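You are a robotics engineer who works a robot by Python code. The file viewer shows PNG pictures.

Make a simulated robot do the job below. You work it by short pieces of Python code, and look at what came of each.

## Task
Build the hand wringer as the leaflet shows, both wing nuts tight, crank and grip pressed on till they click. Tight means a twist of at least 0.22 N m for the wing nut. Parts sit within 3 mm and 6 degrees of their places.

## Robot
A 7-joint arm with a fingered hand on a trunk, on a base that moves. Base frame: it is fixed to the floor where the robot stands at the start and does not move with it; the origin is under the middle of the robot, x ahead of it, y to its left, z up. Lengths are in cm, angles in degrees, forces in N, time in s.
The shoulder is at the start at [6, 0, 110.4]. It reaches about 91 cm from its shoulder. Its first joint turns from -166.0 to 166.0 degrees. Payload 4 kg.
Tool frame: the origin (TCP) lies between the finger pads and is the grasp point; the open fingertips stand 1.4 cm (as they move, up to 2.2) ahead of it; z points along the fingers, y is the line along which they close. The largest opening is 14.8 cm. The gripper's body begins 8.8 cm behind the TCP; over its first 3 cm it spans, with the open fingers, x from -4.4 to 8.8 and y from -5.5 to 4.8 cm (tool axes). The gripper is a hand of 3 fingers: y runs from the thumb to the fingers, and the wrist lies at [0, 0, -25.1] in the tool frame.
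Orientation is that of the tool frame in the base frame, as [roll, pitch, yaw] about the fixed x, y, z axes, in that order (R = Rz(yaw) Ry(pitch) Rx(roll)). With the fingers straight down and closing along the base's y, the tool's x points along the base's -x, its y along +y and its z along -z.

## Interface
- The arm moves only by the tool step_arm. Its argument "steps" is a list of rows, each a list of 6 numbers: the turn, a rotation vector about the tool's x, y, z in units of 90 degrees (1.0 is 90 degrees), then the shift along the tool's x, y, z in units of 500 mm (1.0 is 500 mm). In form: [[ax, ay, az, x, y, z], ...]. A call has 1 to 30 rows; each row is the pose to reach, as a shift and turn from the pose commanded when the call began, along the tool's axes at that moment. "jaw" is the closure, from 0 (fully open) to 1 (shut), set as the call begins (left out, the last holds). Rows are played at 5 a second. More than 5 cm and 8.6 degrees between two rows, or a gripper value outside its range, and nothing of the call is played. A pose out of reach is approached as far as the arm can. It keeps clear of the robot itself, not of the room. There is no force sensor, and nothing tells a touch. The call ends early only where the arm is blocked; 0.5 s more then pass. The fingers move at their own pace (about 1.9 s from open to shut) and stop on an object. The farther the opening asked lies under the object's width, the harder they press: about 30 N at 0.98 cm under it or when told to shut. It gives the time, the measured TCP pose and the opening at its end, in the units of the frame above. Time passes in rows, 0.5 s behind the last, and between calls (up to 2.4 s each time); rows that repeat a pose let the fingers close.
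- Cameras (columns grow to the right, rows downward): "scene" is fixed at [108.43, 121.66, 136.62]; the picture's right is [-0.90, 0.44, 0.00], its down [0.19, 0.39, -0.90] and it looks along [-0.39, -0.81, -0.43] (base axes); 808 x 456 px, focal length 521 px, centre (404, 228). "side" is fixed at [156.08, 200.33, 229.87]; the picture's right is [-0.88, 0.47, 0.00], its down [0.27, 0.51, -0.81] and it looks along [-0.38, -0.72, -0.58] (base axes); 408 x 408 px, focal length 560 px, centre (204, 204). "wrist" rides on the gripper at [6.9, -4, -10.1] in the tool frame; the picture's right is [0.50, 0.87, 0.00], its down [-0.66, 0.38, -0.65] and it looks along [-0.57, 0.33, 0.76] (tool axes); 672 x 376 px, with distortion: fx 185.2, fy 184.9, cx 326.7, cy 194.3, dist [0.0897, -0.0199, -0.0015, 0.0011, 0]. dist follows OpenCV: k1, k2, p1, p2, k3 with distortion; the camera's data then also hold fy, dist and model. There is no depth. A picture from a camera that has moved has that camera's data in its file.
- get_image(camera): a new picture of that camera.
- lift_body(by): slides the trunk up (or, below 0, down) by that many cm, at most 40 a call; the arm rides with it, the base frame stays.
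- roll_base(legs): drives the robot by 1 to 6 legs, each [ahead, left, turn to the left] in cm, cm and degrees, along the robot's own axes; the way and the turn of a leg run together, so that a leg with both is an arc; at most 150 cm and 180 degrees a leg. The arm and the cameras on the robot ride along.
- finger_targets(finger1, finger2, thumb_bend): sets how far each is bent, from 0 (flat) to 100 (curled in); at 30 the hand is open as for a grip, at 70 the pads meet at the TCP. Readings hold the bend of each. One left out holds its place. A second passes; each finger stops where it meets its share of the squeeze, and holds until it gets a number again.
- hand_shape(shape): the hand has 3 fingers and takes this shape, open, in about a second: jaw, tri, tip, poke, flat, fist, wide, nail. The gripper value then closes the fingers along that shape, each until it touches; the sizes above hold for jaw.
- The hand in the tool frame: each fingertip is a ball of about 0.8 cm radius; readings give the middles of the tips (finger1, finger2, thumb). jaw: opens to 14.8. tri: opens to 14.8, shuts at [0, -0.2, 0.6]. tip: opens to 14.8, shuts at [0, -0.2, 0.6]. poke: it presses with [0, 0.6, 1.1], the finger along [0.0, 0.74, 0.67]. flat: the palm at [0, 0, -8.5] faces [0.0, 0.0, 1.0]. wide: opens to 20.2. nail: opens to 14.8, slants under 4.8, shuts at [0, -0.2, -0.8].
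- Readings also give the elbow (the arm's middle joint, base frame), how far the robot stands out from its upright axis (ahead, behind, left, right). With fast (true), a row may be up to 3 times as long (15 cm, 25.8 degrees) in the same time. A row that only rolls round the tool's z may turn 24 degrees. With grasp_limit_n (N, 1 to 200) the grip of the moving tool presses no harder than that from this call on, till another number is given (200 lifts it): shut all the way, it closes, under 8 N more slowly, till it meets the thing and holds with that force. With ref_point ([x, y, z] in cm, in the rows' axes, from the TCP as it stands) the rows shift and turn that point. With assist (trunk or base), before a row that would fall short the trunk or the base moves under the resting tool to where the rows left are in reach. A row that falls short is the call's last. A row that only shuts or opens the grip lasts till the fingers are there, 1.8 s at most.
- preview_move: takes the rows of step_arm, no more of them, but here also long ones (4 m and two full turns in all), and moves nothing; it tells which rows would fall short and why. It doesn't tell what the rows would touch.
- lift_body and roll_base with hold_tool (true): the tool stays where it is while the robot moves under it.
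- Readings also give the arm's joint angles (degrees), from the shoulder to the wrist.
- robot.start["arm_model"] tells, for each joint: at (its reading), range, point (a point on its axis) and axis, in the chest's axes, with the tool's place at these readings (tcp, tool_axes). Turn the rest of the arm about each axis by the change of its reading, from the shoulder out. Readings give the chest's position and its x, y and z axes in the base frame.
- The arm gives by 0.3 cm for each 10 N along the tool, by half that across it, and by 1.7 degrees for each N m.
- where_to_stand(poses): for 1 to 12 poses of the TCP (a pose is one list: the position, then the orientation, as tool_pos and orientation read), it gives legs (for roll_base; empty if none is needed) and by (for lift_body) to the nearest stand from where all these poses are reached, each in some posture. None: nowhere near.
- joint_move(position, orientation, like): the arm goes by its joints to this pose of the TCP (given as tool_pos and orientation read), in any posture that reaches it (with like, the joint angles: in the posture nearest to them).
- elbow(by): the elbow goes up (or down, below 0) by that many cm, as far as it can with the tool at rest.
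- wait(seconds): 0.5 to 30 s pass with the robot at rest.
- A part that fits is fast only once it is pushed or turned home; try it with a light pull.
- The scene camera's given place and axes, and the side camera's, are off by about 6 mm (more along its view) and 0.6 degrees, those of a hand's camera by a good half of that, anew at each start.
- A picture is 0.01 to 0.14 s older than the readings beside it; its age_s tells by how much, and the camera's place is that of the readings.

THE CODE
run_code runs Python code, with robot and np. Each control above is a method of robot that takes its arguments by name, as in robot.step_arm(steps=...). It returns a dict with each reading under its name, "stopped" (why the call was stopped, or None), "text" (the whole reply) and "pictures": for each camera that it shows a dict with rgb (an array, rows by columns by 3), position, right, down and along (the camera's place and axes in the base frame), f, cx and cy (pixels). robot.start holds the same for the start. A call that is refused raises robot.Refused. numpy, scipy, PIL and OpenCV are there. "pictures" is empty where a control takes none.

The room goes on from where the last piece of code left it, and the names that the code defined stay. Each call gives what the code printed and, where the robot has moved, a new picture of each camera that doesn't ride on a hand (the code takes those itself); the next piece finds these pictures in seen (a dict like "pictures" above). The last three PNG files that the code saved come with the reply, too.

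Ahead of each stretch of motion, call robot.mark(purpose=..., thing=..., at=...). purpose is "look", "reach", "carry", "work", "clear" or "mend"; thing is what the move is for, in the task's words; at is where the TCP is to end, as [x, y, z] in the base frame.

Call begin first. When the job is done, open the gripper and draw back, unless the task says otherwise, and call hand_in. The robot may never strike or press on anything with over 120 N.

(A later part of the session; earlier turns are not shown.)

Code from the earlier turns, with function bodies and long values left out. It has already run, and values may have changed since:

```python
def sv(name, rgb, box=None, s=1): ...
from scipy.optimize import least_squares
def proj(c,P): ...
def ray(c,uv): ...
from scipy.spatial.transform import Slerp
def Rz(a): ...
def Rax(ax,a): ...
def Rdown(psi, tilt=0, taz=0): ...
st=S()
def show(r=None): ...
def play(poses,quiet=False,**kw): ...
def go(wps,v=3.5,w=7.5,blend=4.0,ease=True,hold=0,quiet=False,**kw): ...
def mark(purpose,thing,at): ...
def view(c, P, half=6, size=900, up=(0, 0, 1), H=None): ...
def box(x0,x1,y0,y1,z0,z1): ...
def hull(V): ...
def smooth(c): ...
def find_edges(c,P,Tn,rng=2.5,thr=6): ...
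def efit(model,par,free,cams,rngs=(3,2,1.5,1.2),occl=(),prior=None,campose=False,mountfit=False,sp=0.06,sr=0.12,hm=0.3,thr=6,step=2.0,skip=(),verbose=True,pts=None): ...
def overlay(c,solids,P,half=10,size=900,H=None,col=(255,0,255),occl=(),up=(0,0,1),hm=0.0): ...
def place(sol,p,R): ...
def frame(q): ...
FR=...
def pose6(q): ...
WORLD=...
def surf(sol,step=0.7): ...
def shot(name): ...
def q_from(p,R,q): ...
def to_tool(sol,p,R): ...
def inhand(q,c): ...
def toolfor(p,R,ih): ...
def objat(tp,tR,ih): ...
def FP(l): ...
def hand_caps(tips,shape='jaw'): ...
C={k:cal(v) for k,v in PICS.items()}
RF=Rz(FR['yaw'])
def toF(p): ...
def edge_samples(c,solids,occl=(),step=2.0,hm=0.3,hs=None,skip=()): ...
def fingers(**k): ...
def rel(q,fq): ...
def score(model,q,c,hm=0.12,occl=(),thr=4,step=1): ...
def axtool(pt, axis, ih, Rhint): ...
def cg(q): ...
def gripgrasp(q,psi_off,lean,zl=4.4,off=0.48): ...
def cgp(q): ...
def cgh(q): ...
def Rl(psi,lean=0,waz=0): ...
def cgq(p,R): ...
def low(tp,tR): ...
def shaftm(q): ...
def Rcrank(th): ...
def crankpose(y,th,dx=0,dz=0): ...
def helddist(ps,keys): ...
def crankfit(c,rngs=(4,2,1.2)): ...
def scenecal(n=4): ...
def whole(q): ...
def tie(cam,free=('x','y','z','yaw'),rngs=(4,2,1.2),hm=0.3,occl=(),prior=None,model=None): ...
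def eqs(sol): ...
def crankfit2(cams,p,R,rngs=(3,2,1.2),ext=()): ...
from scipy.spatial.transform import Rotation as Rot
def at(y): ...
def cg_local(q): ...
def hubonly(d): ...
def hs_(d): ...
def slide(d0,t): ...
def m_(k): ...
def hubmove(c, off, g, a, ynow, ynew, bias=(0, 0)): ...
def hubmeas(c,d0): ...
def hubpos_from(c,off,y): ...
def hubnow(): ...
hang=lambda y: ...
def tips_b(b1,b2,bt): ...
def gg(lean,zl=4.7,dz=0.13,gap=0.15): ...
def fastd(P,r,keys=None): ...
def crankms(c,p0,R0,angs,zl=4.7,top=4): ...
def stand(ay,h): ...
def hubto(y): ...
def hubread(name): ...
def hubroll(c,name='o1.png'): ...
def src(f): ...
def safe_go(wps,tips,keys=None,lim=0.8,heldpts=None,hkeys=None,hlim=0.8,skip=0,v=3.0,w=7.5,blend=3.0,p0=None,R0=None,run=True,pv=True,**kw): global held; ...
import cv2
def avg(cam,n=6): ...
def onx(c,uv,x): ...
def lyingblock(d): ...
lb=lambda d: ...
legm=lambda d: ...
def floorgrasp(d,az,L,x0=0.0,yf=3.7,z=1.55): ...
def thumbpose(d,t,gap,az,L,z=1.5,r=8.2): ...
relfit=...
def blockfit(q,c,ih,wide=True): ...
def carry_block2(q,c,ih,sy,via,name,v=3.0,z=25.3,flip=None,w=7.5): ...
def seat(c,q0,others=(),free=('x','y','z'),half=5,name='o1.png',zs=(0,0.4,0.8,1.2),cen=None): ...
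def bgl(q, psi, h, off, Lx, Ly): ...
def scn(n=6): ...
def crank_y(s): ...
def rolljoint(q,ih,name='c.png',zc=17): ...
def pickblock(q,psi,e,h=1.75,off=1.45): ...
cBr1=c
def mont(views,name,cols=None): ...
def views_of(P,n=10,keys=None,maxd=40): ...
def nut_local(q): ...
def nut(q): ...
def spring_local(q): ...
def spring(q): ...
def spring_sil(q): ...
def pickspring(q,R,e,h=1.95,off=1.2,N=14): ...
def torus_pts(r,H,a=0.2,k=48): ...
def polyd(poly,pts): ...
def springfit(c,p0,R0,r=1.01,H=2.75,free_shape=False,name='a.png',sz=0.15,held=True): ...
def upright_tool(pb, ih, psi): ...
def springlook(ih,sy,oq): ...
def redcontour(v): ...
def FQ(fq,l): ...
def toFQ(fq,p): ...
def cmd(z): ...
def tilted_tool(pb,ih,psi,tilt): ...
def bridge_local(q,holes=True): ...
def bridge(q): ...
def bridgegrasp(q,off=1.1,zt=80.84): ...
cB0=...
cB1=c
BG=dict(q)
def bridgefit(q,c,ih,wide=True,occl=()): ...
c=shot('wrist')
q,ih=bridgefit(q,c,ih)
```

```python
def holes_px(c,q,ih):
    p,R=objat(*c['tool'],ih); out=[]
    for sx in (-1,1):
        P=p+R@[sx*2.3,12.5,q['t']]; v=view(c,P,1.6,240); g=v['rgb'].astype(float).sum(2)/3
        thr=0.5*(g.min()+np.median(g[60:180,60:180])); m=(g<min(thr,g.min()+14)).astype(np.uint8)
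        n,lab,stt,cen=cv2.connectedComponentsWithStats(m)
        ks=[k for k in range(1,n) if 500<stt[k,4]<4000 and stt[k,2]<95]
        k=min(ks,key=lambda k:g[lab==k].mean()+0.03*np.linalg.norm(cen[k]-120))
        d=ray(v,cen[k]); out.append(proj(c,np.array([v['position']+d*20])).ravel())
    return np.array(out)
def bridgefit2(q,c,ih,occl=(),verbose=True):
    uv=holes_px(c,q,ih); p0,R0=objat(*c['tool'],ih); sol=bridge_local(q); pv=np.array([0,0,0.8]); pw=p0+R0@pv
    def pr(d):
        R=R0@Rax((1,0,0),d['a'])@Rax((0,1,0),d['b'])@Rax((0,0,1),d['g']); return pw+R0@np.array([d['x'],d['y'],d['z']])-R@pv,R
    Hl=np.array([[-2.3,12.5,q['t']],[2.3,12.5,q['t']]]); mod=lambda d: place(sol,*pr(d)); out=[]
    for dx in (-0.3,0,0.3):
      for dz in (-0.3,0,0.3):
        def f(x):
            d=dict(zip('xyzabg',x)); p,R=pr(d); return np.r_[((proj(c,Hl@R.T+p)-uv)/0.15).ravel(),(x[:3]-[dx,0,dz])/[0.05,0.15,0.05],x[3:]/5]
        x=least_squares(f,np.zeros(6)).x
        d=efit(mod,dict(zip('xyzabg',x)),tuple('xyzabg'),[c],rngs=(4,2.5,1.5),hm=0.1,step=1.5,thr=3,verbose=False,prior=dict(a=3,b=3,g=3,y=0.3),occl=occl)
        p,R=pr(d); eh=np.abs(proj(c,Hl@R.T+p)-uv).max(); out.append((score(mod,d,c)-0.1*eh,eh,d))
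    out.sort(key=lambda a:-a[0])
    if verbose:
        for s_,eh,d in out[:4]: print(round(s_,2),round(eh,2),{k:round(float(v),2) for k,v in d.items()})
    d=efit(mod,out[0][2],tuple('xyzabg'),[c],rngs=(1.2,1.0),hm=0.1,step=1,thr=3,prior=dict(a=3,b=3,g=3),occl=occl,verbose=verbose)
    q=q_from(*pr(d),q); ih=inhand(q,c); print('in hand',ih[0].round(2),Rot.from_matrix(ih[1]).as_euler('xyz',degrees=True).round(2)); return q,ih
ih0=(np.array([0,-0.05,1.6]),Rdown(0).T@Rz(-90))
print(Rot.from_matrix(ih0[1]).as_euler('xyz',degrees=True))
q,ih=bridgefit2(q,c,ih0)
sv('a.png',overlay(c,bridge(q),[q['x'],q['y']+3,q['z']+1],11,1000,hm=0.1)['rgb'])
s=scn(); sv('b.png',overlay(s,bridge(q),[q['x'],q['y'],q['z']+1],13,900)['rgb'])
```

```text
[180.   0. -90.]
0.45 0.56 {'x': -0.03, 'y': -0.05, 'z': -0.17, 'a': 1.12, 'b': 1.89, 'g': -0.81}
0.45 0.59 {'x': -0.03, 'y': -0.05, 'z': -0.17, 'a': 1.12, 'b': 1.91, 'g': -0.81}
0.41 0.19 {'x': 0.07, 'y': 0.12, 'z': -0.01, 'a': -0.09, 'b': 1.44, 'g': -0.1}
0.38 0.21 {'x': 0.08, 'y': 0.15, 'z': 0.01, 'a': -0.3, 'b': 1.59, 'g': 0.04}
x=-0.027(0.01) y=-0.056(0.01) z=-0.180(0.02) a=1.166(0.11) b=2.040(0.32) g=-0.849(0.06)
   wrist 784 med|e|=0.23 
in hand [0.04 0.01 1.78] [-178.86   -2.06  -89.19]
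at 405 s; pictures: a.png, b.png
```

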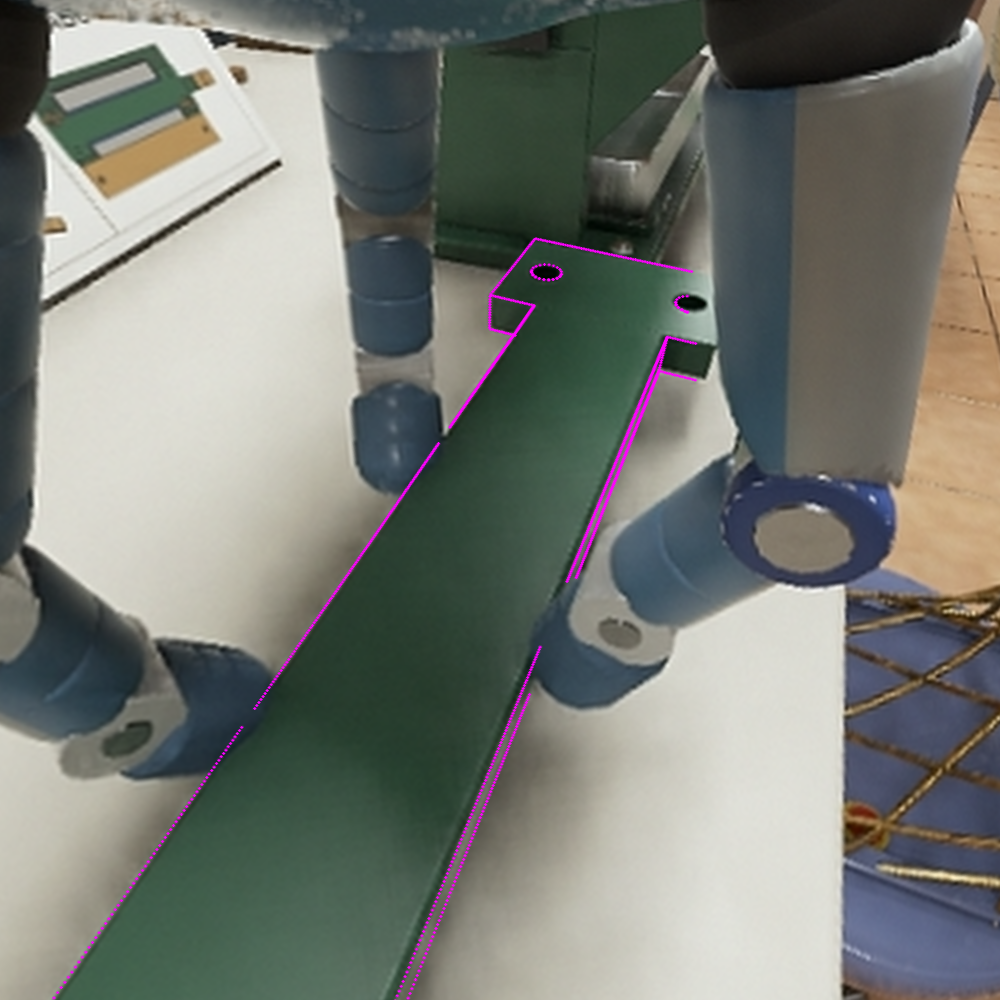

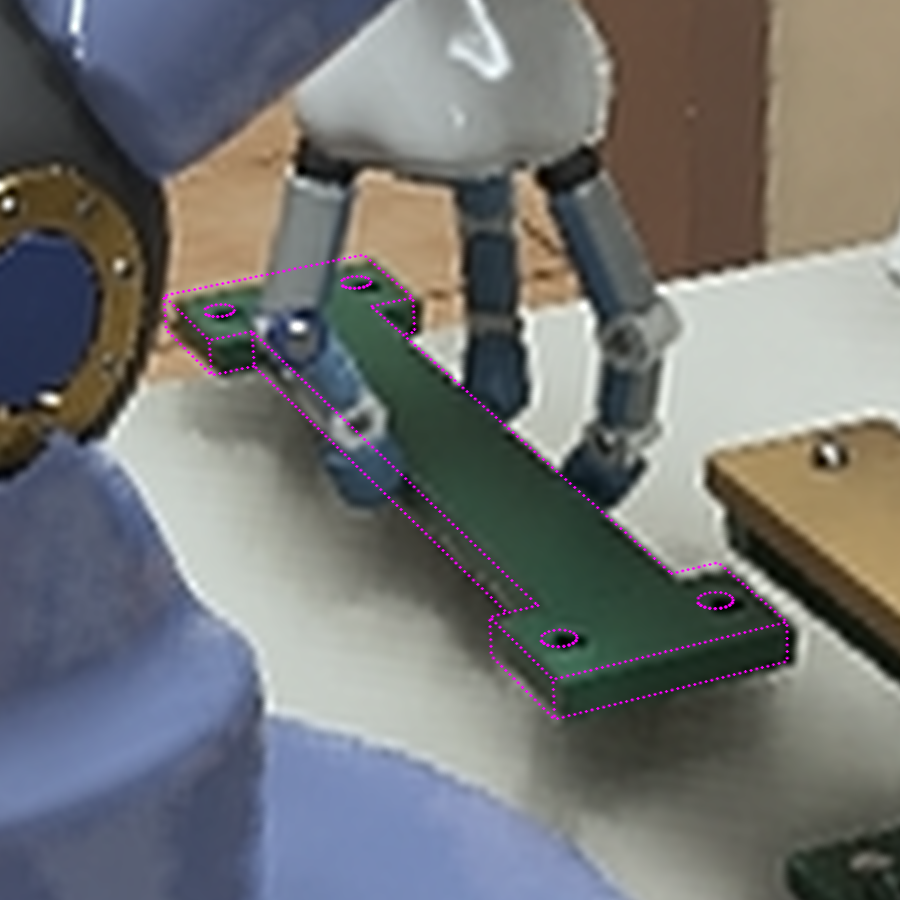

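```python
cB3=c
def strip(c,p,R,x,z,ys=(-8,9),w=0.7,n=500,m=160):
    Y=np.linspace(ys[1],ys[0],n); X=np.linspace(x-w,x+w,m); P=np.array([[a,b,z] for b in Y for a in X])@R.T+p
    uv=proj(c,P).astype(np.float32); return cv2.remap(np.asarray(c['rgb']).astype(np.uint8),uv[:,0].reshape(n,m),uv[:,1].reshape(n,m),cv2.INTER_CUBIC)
def gam(im): return (255*(im/255.)**0.6).astype(np.uint8)
ims=[]
def mark_mid(im):
    im=gam(im); im[::12,80]=(255,0,255); return im
pB,RB=pose6(BG)
for cc,(p,R) in ((cB0,(np.array([90.501,-14.263,80.093]),Rz(-0.29))),(cB1,(pB,RB)),(cB3,pose6(q))):
    ims+=[mark_mid(strip(cc,p,R,-2.0,1.17)),mark_mid(strip(cc,p,R,2.0,1.17))]
sv('a.png',np.hstack(ims),s=1.6)
```

```text
at 405 s; pictures: a.png
```

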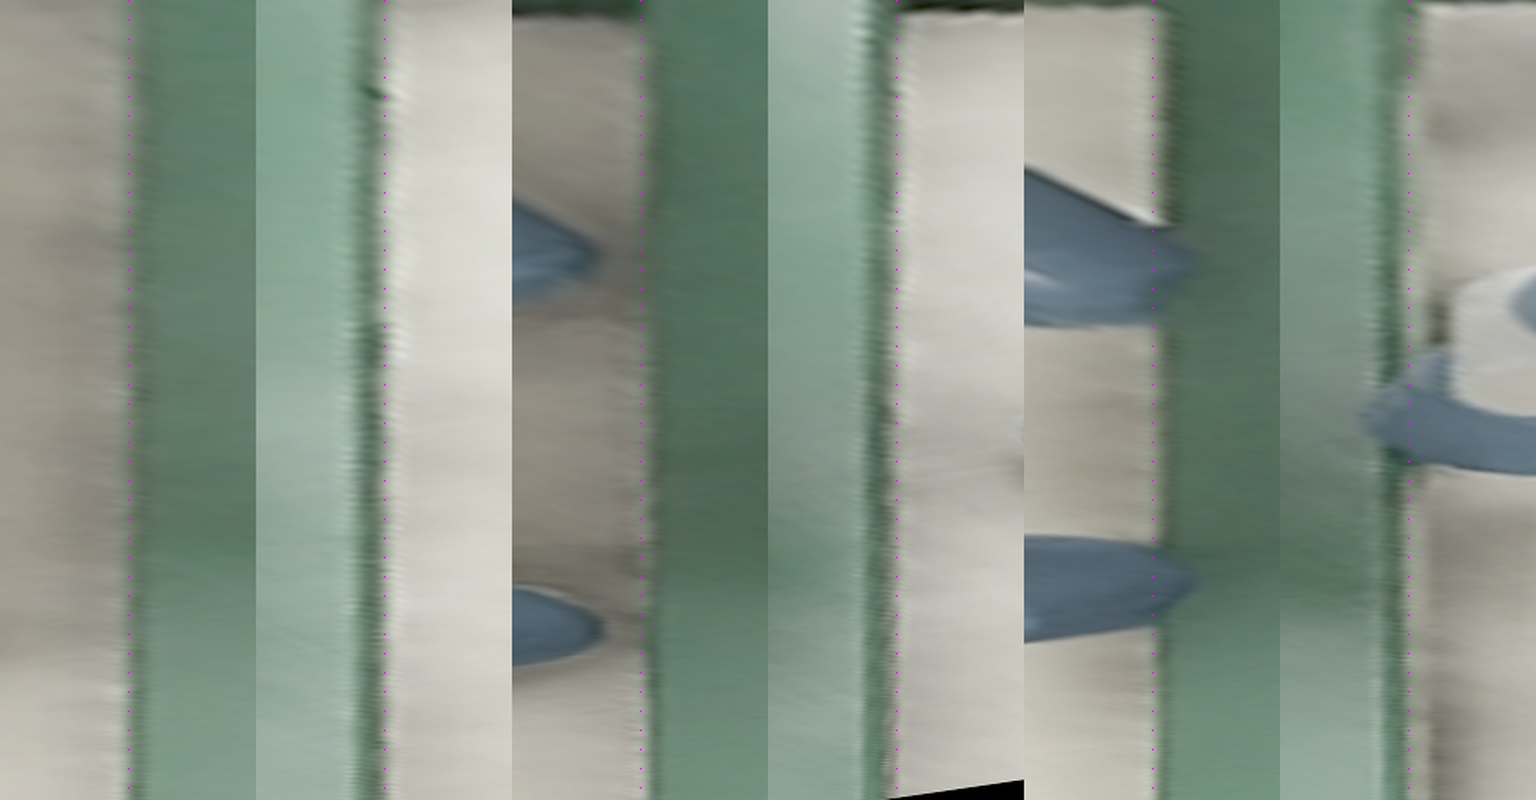

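```python
def avgshot(n=4):
    c=shot('wrist'); ims=[np.asarray(c['rgb'],float)]+[np.asarray(shot('wrist')['rgb'],float) for _ in range(n-1)]
    c=dict(c,rgb=np.mean(ims,0)); c.pop('_sm',None); C['wrist']=c; return c
ca=avgshot(); uva=holes_px(ca,q,ih)
st.last=robot.wait(seconds=2.0); show(); print(st.last['fingertips'])
cb=avgshot(); uvb=holes_px(cb,q,ih); print(uva.round(2),uvb.round(2))
pa,Ra=objat(*ca['tool'],ih); pb,Rb=objat(*cb['tool'],ih)
ims=[]
for x in (-2,2):
    for cc,(p,R) in ((ca,(pa,Ra)),(cb,(pb,Rb))): ims.append(mark_mid(strip(cc,p,R,x,1.17)))
sv('a.png',np.hstack(ims),s=1.6)
```

```text
t=407.1 T-pos [ 89.34 -14.09  84.6 ] err [ 0.24 -0.05  0.28] rot err [-0.4 -0.1  0.2] open 4.52 bend [52.0, 52.0, 64.0] J [-20.7, 55.7, 48.9, 96.4, -51.4, 53.0, 90.5] stopped: None
[[3.1, 2.57, 0.82], [-3.18, 2.47, 0.63], [0.02, -2.53, 0.9]]
[[285.12 271.77]
 [241.92 260.28]] [[284.65 272.12]
 [241.51 260.77]]
at 407 s; pictures: scene, side, a.png
```

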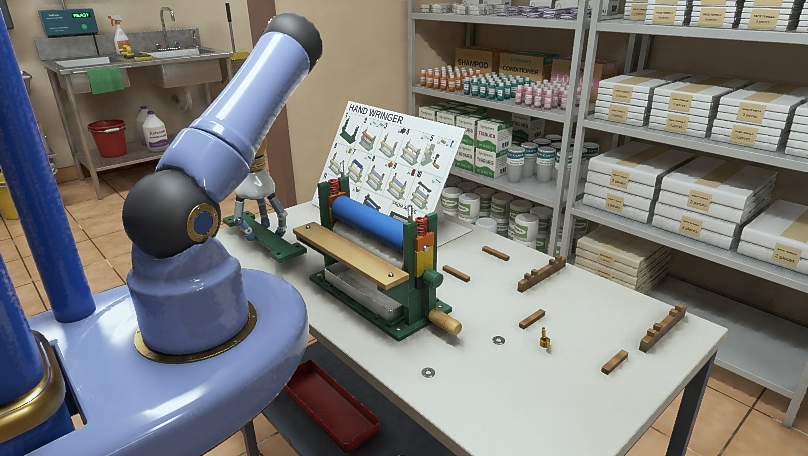

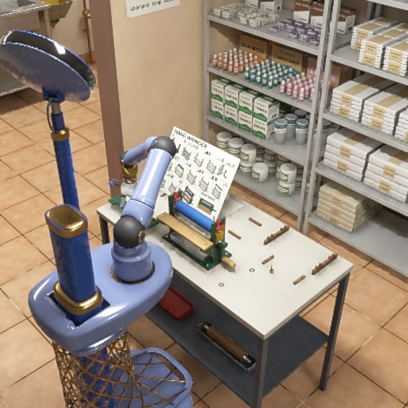

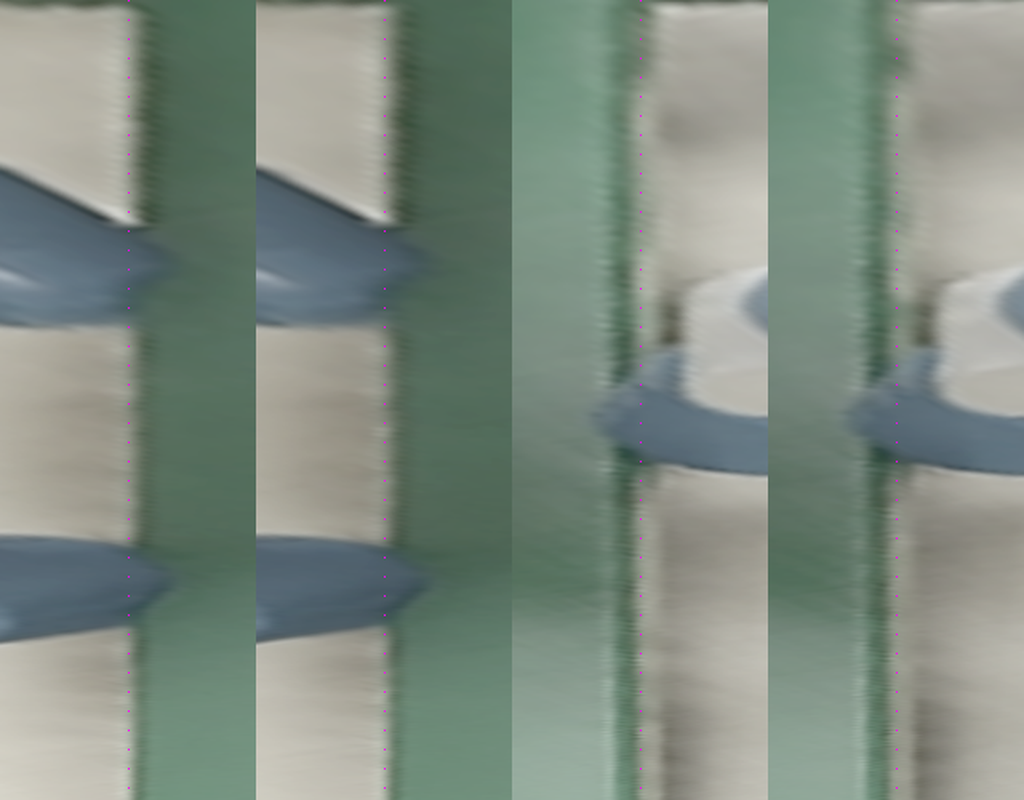

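```python
q,ih=bridgefit2(q,cb,ih); tips=np.array(st.last['fingertips'])
hp=surf(to_tool(place(bridge_local(q,False),*pose6(q)),*cb['tool']),0.8)
tp,tR=toolfor(FP([0,0,25.2]),RF,ih); sl=Slerp([0,1],Rot.from_matrix([st.R,tR]))
e=np.array([0.1,0,0.25]); tp=tp-e
wps=[([89.0,-13.5,97],sl(0.3).as_matrix()),([87.5,-6,107],sl(0.7).as_matrix()),([84.0,12,109.2],tR),(tp+[0,-0.5,2.2],tR),(tp,tR)]
print(tp)
if safe_go(wps,tips,heldpts=hp,hlim=0.9,lim=1.5,v=2.6,blend=3.5):
    print(st.last['fingertips'])
    c=avgshot(); 
    sv('b.png',c['rgb'][::-1,::-1],s=2)
    q,ih=bridgefit2(q,c,ih)
    sv('a.png',overlay(c,bridge(q)+frame(FR),FP([0,11,23.5]),6,1000,hm=0.1)['rgb'])
```

```text
0.43 0.52 {'x': -0.01, 'y': 0.01, 'z': 0.01, 'a': 0.2, 'b': -0.55, 'g': -0.12}
0.43 0.52 {'x': -0.01, 'y': 0.01, 'z': 0.01, 'a': 0.21, 'b': -0.53, 'g': -0.12}
0.4 0.12 {'x': 0.07, 'y': 0.18, 'z': 0.16, 'a': -0.99, 'b': -0.98, 'g': 0.56}
0.4 0.13 {'x': 0.08, 'y': 0.19, 'z': 0.17, 'a': -1.05, 'b': -1.02, 'g': 0.59}
x=-0.008(0.01) y=0.008(0.01) z=-0.002(0.02) a=0.245(0.11) b=-0.406(0.33) g=-0.143(0.05)
   wrist 763 med|e|=0.21 
in hand [0.03 0.01 1.78] [-178.62   -1.65  -89.04]
[ 82.275  20.088 106.76 ]
22 rows; hand (3.36, 'frame', 'f2distal') held (1.15, 'frame', 21)
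every row is in reach
t=411.9 T-pos [ 82.34  20.04 107.  ] err [ 0.07 -0.05  0.24] rot err [-0.2 -0.1 -0. ] open 4.52 bend [52.0, 52.0, 64.0] J [62.3, 30.2, 90.3, 112.0, -29.7, 71.7, 37.0] stopped: None
[[3.13, 2.74, 0.82], [-3.21, 2.58, 0.75], [0.02, -2.53, 0.9]]
0.53 0.38 {'x': -0.04, 'y': -0.04, 'z': -0.09, 'a': 0.43, 'b': -0.55, 'g': -0.43}
0.5 0.31 {'x': 0.07, 'y': 0.17, 'z': 0.11, 'a': -0.98, 'b': 0.06, 'g': 0.41}
0.5 0.32 {'x': 0.07, 'y': 0.17, 'z': 0.1, 'a': -0.96, 'b': 0.04, 'g': 0.41}
0.46 0.57 {'x': 0.12, 'y': -0.16, 'z': 0.2, 'a': -0.58, 'b': -0.06, 'g': 0.14}
x=-0.031(0.01) y=-0.009(0.01) z=-0.084(0.01) a=0.254(0.08) b=0.316(0.29) g=-0.302(0.05)
   wrist 835 med|e|=0.18 
in hand [0.03 0.05 1.87] [-178.38   -1.98  -88.75]
at 412 s; pictures: scene, side, b.png, a.png
```

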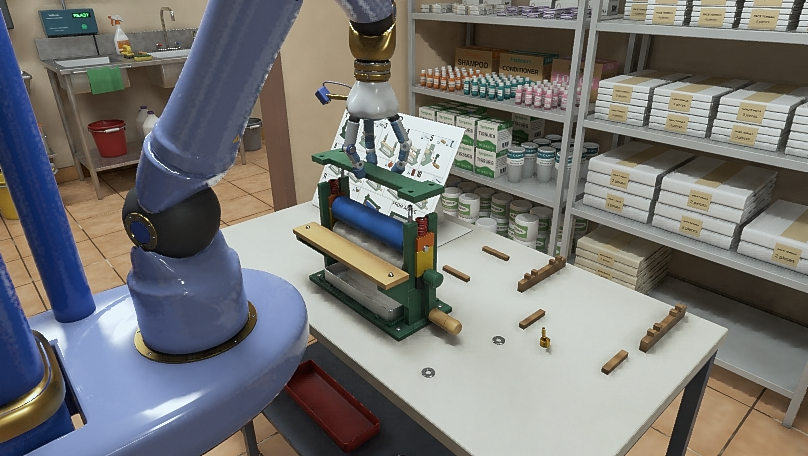

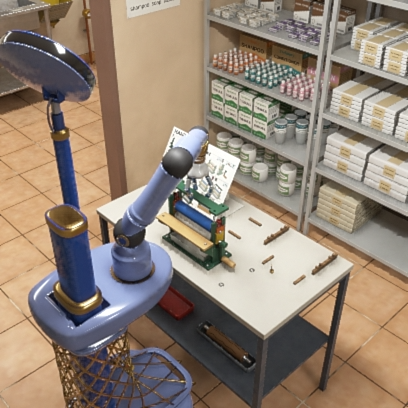

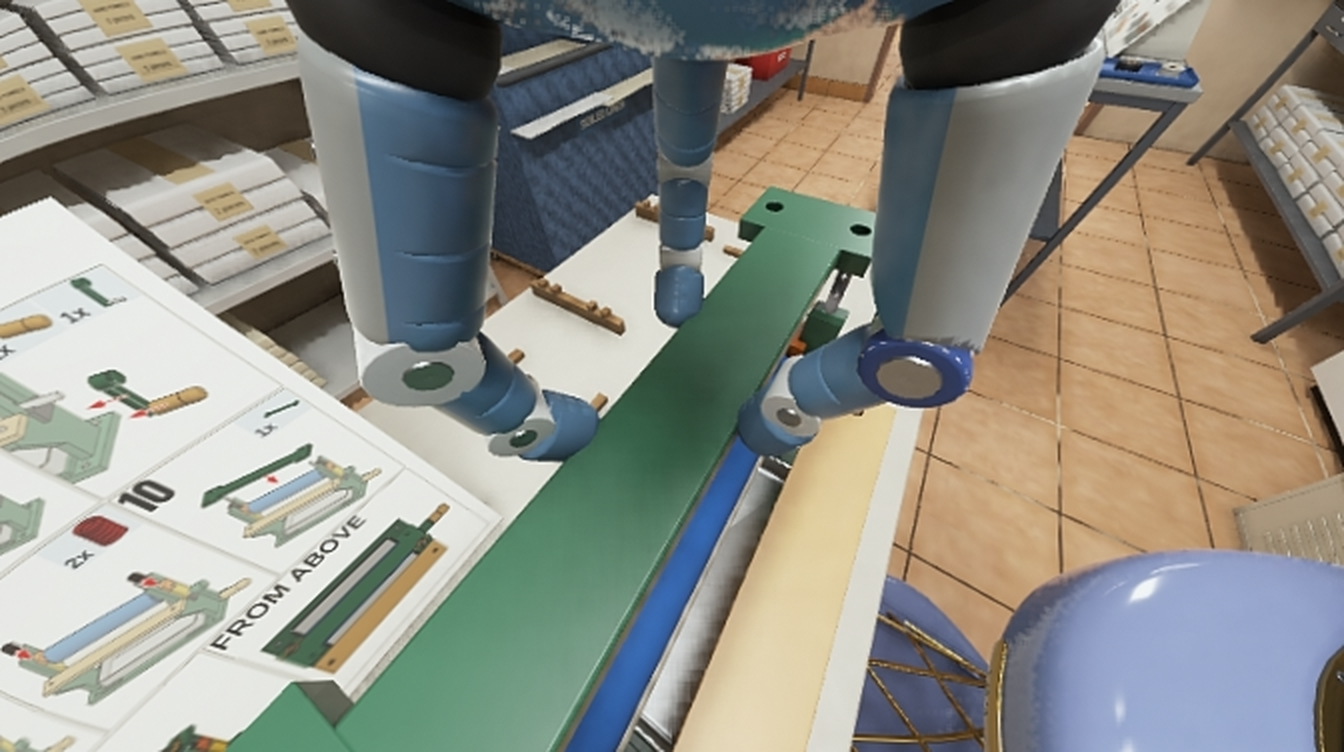

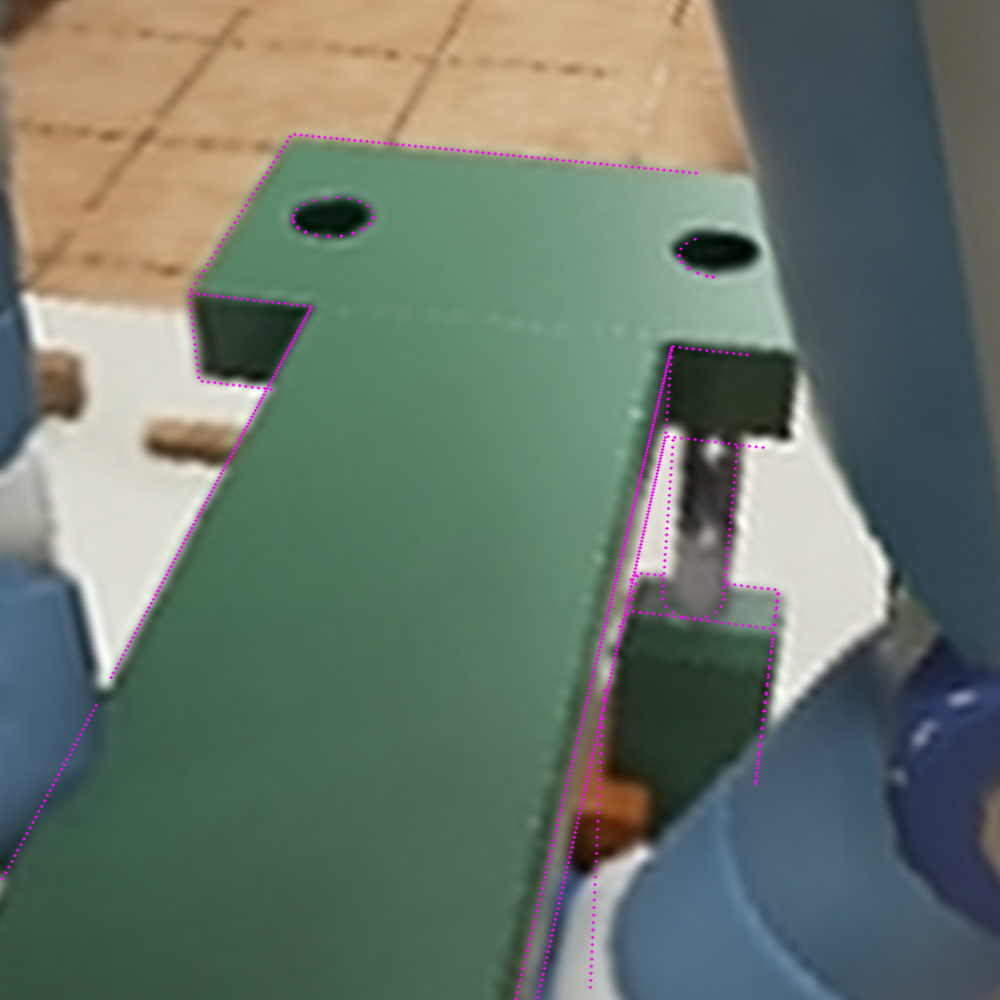

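```python
cB4=c
s=scn(12); s=tie(s,occl=eqs(place(bridge_local(q,False),*pose6(q)))); sB4=s
mont([overlay(s,bridge(q)+frame(FR),FP([0,-12,24]),5,750),overlay(s,bridge(q)+frame(FR),FP([0,12,24]),5,750)],'a.png',2)
mont([view(s,FP([0,-12,24]),5,750),view(s,FP([0,12,24]),5,750)],'b.png',2)
sv('c.png',overlay(c,bridge(q),FP([-2.5,-9.5,26]),3,700,hm=0.1)['rgb'])
print(rel(q,FR))
```

```text
x=82.383(0.06) y=19.968(0.07) z=79.991(0.06) yaw=0.628(0.06)
   None 1447 med|e|=0.32 
(array([-0.055, -0.126, 25.137]), array([ 0.108,  0.231, -0.289]))
at 412 s; pictures: a.png, b.png, c.png
```

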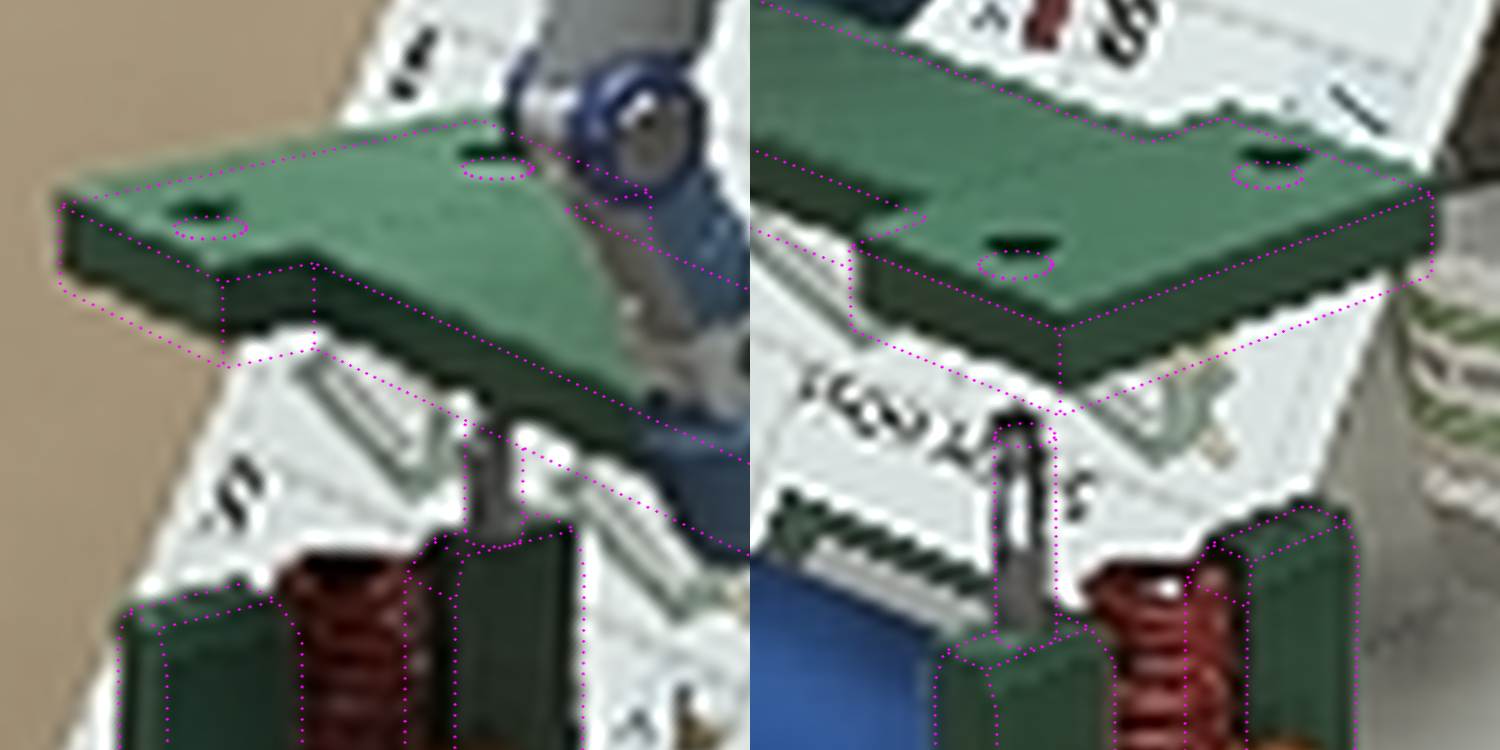

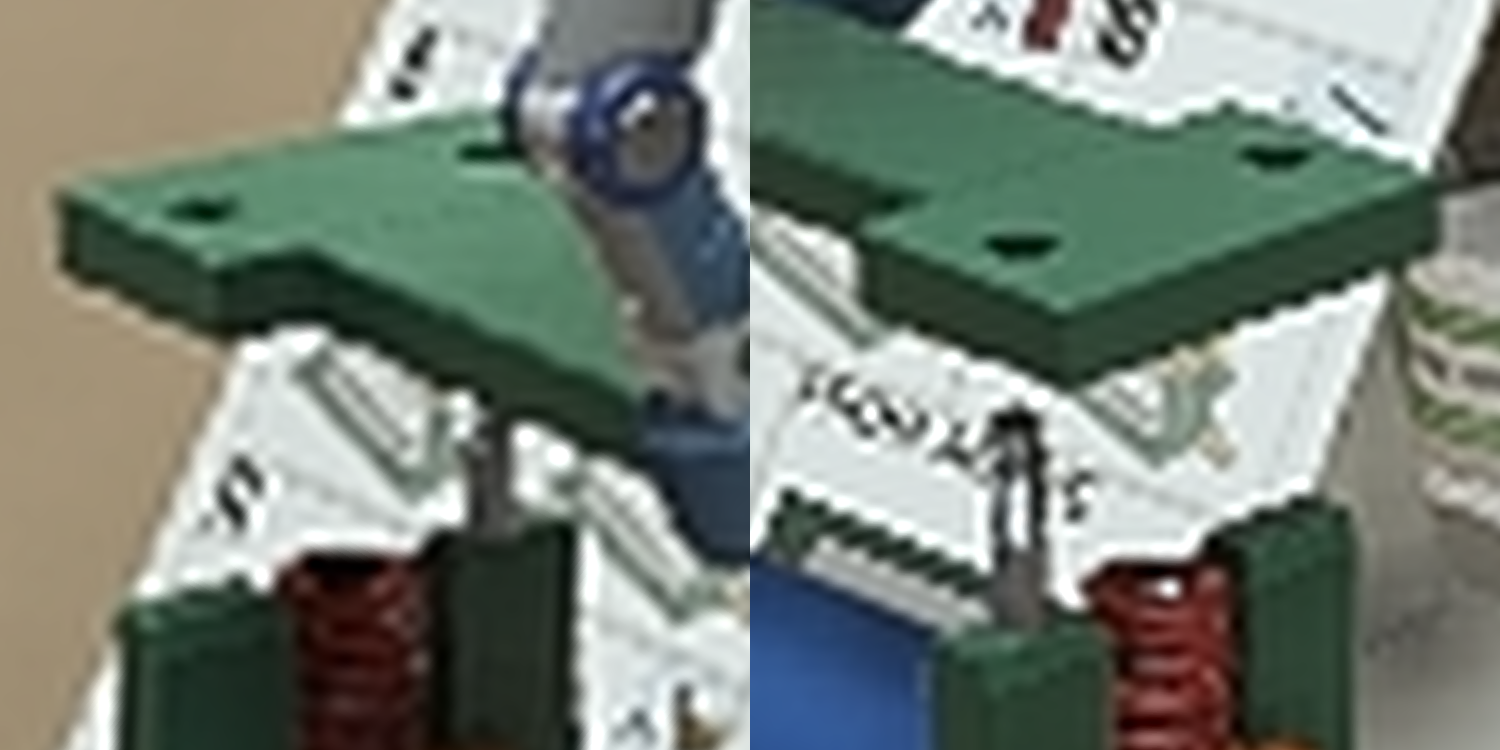

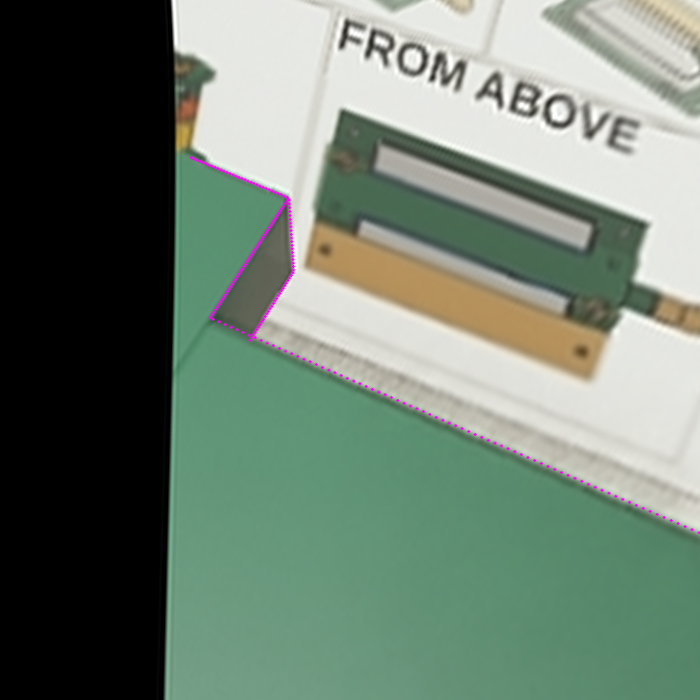

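```python
bs=place(bridge_local(q,False),*pose6(q))
oc=eqs(bs+WORLD['in_blue']+WORLD['in_white']+WORLD['tray']+WORLD['in_oR']+WORLD['in_yR'])
ct=tie(cB4,free=('x','y','z','yaw'),rngs=(3,2,1.2),hm=0.15,occl=oc,prior=dict(x=.12,y=.12,z=.12,yaw=.25))
print((ct['position']-cB4['position']).round(3))
sv('a.png',overlay(ct,whole(FR),FP([4,3,15]),14,1000,hm=0.15,occl=oc)['rgb'])
```

```text
x=82.535(0.01) y=19.988(0.03) z=79.980(0.03) yaw=0.636(0.05)
   wrist 539 med|e|=0.19 
[-0.113  0.03   0.05 ]
at 412 s; pictures: a.png
```

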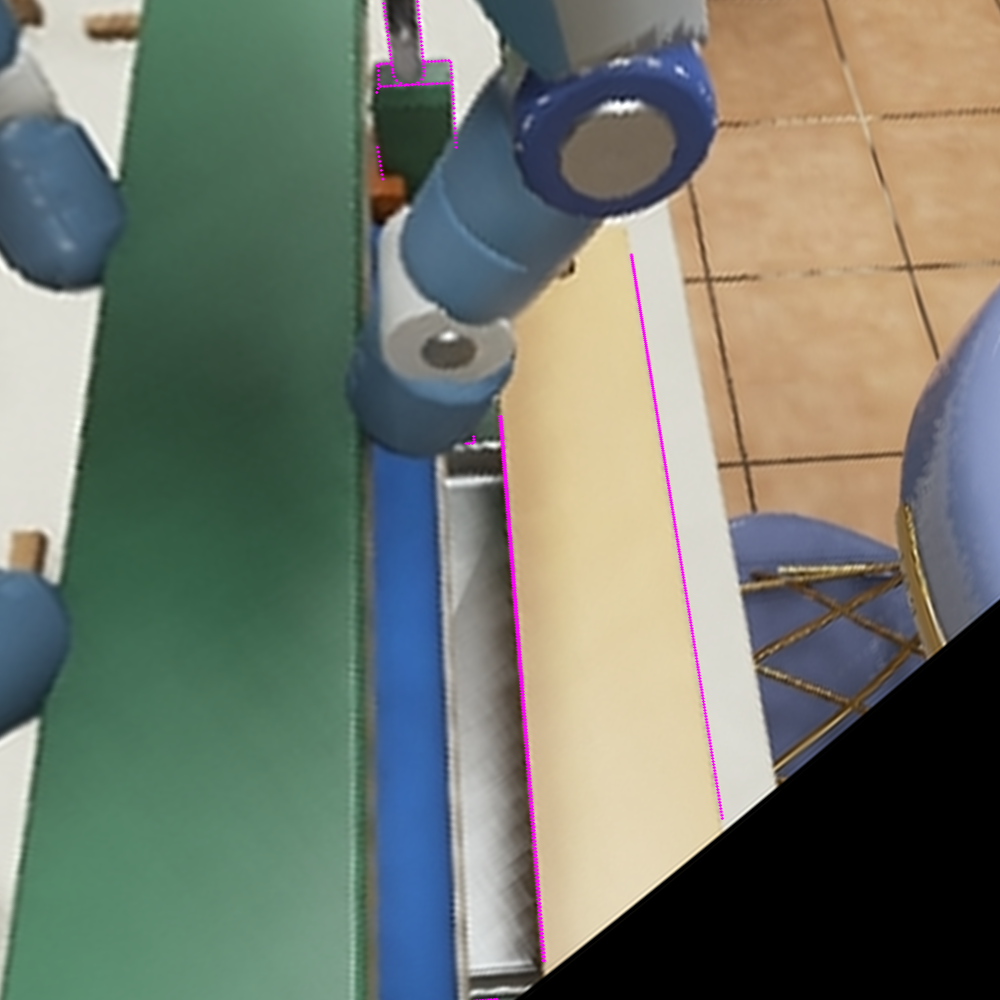

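```python
def bridgejoint(q,cw,s,verbose=True):
    p,R=pose6(q); cw=dict(cw,occl=eqs(place([box(1.6,2.5,-10.2,10.2,-0.2,1.45)],p,R)))
    s=dict(s,occl=[hull(V)[0] for V in WORLD['frame'][:0]])
    tp,tR=cw['tool']; tips=np.array(st.last['fingertips'])
    s['occl']=[hull(np.array([tp+tR@(a+r*1.25*np.array(d)) for a in (a0,b0) for d in ((1,0,0),(-1,0,0),(0,1,0),(0,-1,0),(0,0,1),(0,0,-1),(.7,.7,0),(-.7,.7,0),(.7,-.7,0),(-.7,-.7,0))]))[0] for a0,b0,r in hand_caps(tips)]
    res=[]
    for dz,dyaw in ((0,0),(0.2,0.6),(0.2,0),(0,0.6)):
        qq=efit(bridge,dict(q,z=q['z']+dz,yaw=q['yaw']+dyaw),['x','y','z','yaw','rx_','ry_'],[cw,s],rngs=(3,2,1.2,1.0),step=1,thr=4,hm=0.05,verbose=False)
        res.append((score(bridge,qq,cw,hm=0.05)+score(bridge,qq,s),qq))
        if verbose: print(round(res[-1][0],2),*[a.round(2) for a in rel(qq,FR)])
    qq=max(res,key=lambda a:a[0])[1]
    qq=efit(bridge,qq,['x','y','z','yaw','rx_','ry_'],[cw,s],rngs=(1.0,),step=1,thr=4,hm=0.05)
    p,R=pose6(qq); print('hole R',toF(p+R@[2.3,12.5,0]).round(2),'hole L',toF(p+R@[-2.3,-12.5,0]).round(2))
    return qq,cw,s
qj,cw,s2=bridgejoint(q,ct,sB4)
mont([overlay(s2,bridge(qj)+frame(FR),FP([0,-12,24]),5,750),overlay(s2,bridge(qj)+frame(FR),FP([0,12,24]),5,750)],'a.png',2)
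mont([overlay(cw,bridge(qj)+frame(FR),FP([0.8,11,24.5]),5,750,hm=0.05),overlay(cw,bridge(qj),FP([-1,-8,26]),4,750,hm=0.05)],'b.png',2)
qs=efit(bridge,qj,['x','z','yaw','rx_'],[s2],rngs=(1.5,1.0),step=0.7,thr=4); print('scene only',rel(qs,FR))
qw=efit(bridge,qj,['x','y','yaw','rx_','ry_'],[cw],rngs=(1.5,1.0),step=1,thr=4,hm=0.05); print('wrist only',rel(qw,FR))
```

```text
1.21 [-0.12 -0.08 25.28] [ 0.01 -1.29 -0.21]
1.39 [-0.1  -0.25 25.33] [ 0.03 -0.41 -0.2 ]
1.21 [-0.12 -0.08 25.28] [ 0.02 -1.3  -0.21]
1.21 [-0.12 -0.08 25.28] [ 0.01 -1.29 -0.21]
x=82.328(0.01) y=19.762(0.02) z=105.358(0.01) yaw=0.444(0.05) rx_=0.026(0.06) ry_=-0.422(0.19)
   wrist 422 med|e|=0.12 
   None 472 med|e|=0.19 
hole R [ 2.25 12.24 25.35] hole L [ -2.44 -12.75  25.31]
x=82.261(0.03) z=105.346(0.01) yaw=0.745(0.12) rx_=0.058(0.05)
   None 669 med|e|=0.20 
scene only (array([-0.162, -0.253, 25.316]), array([ 0.058, -0.422,  0.095]))
x=82.327(0.00) y=20.007(0.02) yaw=0.803(0.06) rx_=-0.665(0.07) ry_=-0.432(0.25)
   wrist 461 med|e|=0.11 
wrist only (array([-0.093, -0.009, 25.328]), array([-0.665, -0.432,  0.153]))
at 412 s; pictures: a.png, b.png
```

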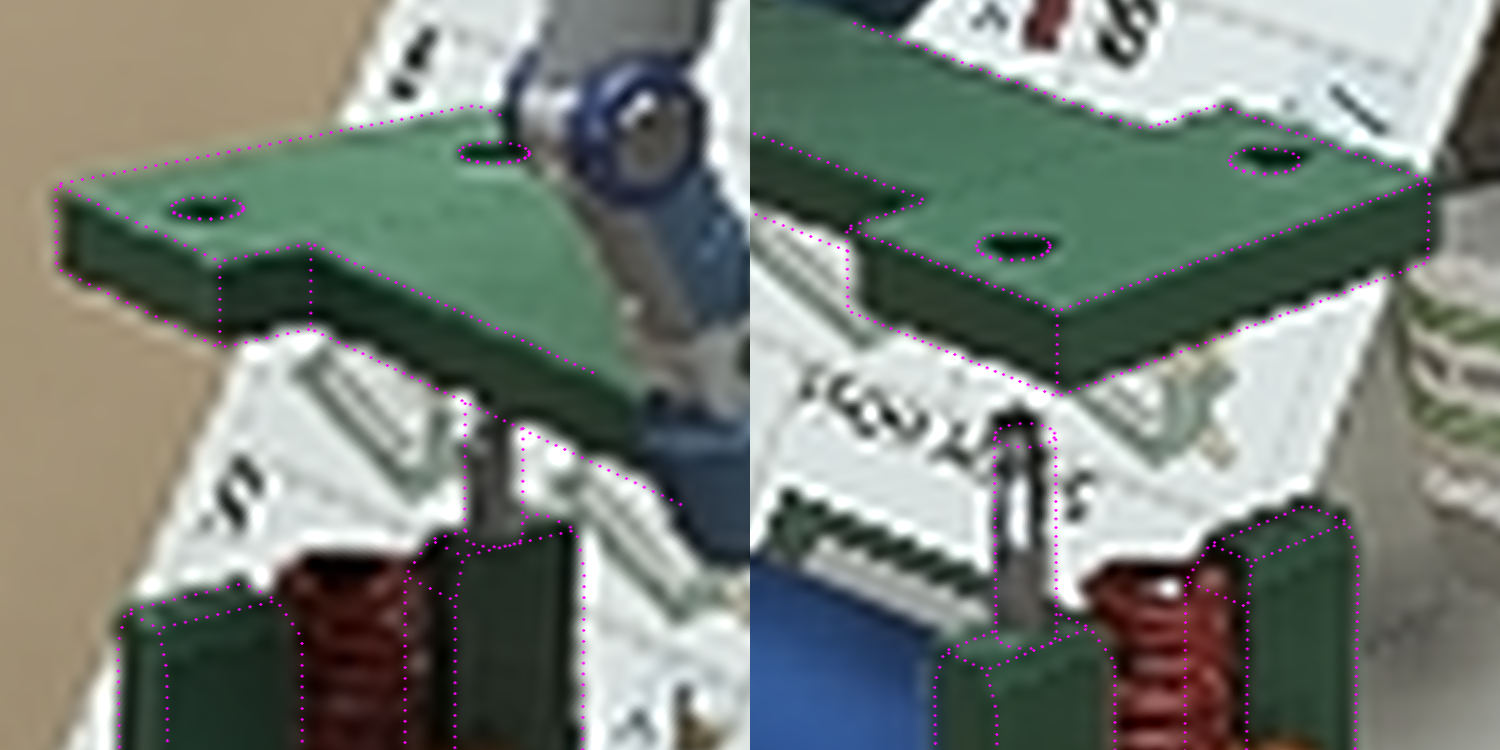

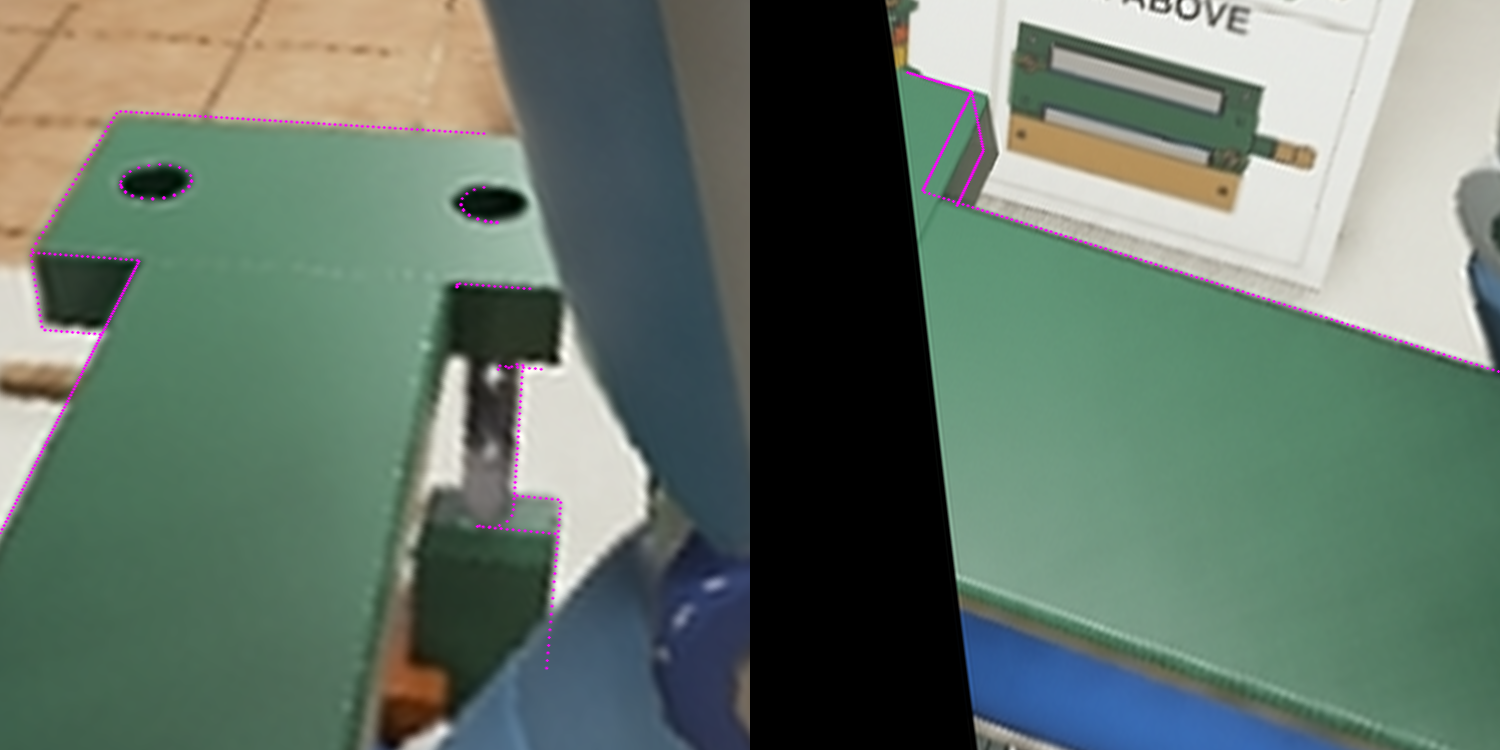

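```python
def camd(c,d,piv):
    Rd=Rot.from_rotvec(np.radians(d[3:])).as_matrix(); c2=dict(c); c2['position']=piv+Rd@(np.array(c['position'])-piv)+d[:3]
    for k in('right','down','along'): c2[k]=Rd@np.array(c[k])
    if 'tool' in c: c2['tool']=(piv+Rd@(c['tool'][0]-piv)+d[:3],Rd@c['tool'][1])
    return c2
def handocc(tp,tR,tips,k=1.25):
    D=np.array([(1,0,0),(-1,0,0),(0,1,0),(0,-1,0),(0,0,1),(0,0,-1),(.7,.7,0),(-.7,.7,0),(.7,-.7,0),(-.7,-.7,0)])
    return [hull(np.array([tp+tR@(a+r*k*d) for a in (a0,b0) for d in D]))[0] for a0,b0,r in hand_caps(tips)]
def bundle(q,cw,s,rngs=(3,2,1.5,1.2,1.0),verbose=True):
    keys=['x','y','z','yaw','rx_','ry_']; x=np.r_[[q[k] for k in keys],np.zeros(12)]; x0=x.copy()
    sg=np.r_[1,1,1,3,3,3, .12,.12,.12,.3,.3,.25, .15,.15,.15,.1,.1,.1]; piv=[cw['tool'][0],FP([0,0,21])]
    for c_ in (cw,s): smooth(c_)
    hoc=handocc(*cw['tool'],np.array(st.last['fingertips']))
    inner=sum([WORLD[k] for k in WORLD if k.startswith('in_') and k!='in_crank'],[])+WORLD['tray']; inner=eqs(inner)
    for rng in rngs:
        qq=dict(q,**dict(zip(keys,x[:6]))); p,R=pose6(qq); sol=bridge(qq); bo=eqs(place(bridge_local(qq,False),p,R)); data=[]
        for i,c_ in enumerate((cw,s)):
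            cc=camd(c_,x[6+6*i:12+6*i],piv[i])
            oc=eqs(place([box(1.6,2.5,-10.2,10.2,-0.2,1.45)],p,R)) if i==0 else hoc
            S_,P,Tn=edge_samples(cc,sol,oc,1.0,0.05); u,nv,ok,w=find_edges(cc,P,Tn,rng,4); data.append((i,True,(P[ok]-p)@R,u[ok],nv[ok],w[ok]))
            S_,P,Tn=edge_samples(cc,WORLD['frame']+WORLD['board'],bo+inner+(hoc if i else []),1.0,0.15)
            if i==1: m=P[:,2]>FR['z']+12; P,Tn=P[m],Tn[m]
            u,nv,ok,w=find_edges(cc,P,Tn,min(rng,2),5); data.append((i,False,P[ok],u[ok],nv[ok],w[ok]))
        def f(x,split=False):
            p,R=pose6(dict(q,**dict(zip(keys,x[:6])))); r=[]
            for i,isb,P,u,nv,w in data:
                cc=camd((cw,s)[i],x[6+6*i:12+6*i],piv[i]); e=((proj(cc,P@R.T+p if isb else P)-u)*nv).sum(1)
                if split: r.append(e); continue
                e=e/0.45; sc_=max(1.0,rng/1.5); r.append(np.sign(e)*sc_*np.sqrt(np.log1p((e/sc_)**2))*w*0.35)
            return r if split else np.concatenate(r+[(x-x0)/sg])
        so=least_squares(f,x,max_nfev=15); x=so.x
    sd=np.sqrt(np.diag(np.linalg.inv(so.jac.T@so.jac))); qq=dict(q,**dict(zip(keys,x[:6]))); p,R=pose6(qq)
    if verbose:
        print(*[a.round(2) for a in rel(qq,FR)],'sd',sd[:6].round(2)); print('  wrist d',x[6:12].round(2),'scene d',x[12:].round(2),[(len(e),round(float(np.median(abs(e))),2)) for e in f(x,True)])
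        print('  hole R',toF(p+R@[2.3,12.5,0]).round(2),'hole L',toF(p+R@[-2.3,-12.5,0]).round(2))
    return qq,camd(cw,x[6:12],piv[0]),camd(s,x[12:],piv[1])
qj,cw,s2=bundle(dict(qw),ct,sB4)
qj2,cw2,s3=bundle(dict(q,z=q['z']+0.15,x=q['x']-0.1),ct,sB4)
mont([overlay(s2,bridge(qj)+frame(FR),FP([0,-12,24]),5,750),overlay(s2,bridge(qj)+frame(FR),FP([0,12,24]),5,750)],'a.png',2)
mont([overlay(cw,bridge(qj)+frame(FR),FP([0.8,11,24.5]),5,750,hm=0.05),overlay(cw,bridge(qj),FP([-1,-8,26]),4,750,hm=0.05)],'b.png',2)
```

```text
[-0.12 -0.2  25.33] [-0.02 -0.11 -0.16] sd [0.03 0.04 0.03 0.12 0.11 0.28]
  wrist d [ 0.03 -0.11  0.11 -0.04  0.17  0.05] scene d [-0.07 -0.07 -0.05 -0.1  -0.05 -0.02] [(484, 0.11), (551, 0.17), (475, 0.18), (642, 0.24)]
  hole R [ 2.21 12.29 25.33] hole L [ -2.46 -12.69  25.33]
[-0.12 -0.2  25.33] [-0.02 -0.1  -0.17] sd [0.03 0.04 0.03 0.12 0.11 0.28]
  wrist d [ 0.03 -0.11  0.11 -0.04  0.17  0.05] scene d [-0.07 -0.07 -0.05 -0.09 -0.05 -0.02] [(484, 0.11), (551, 0.17), (475, 0.18), (642, 0.24)]
  hole R [ 2.21 12.29 25.33] hole L [ -2.46 -12.69  25.33]
at 412 s; pictures: a.png, b.png
```

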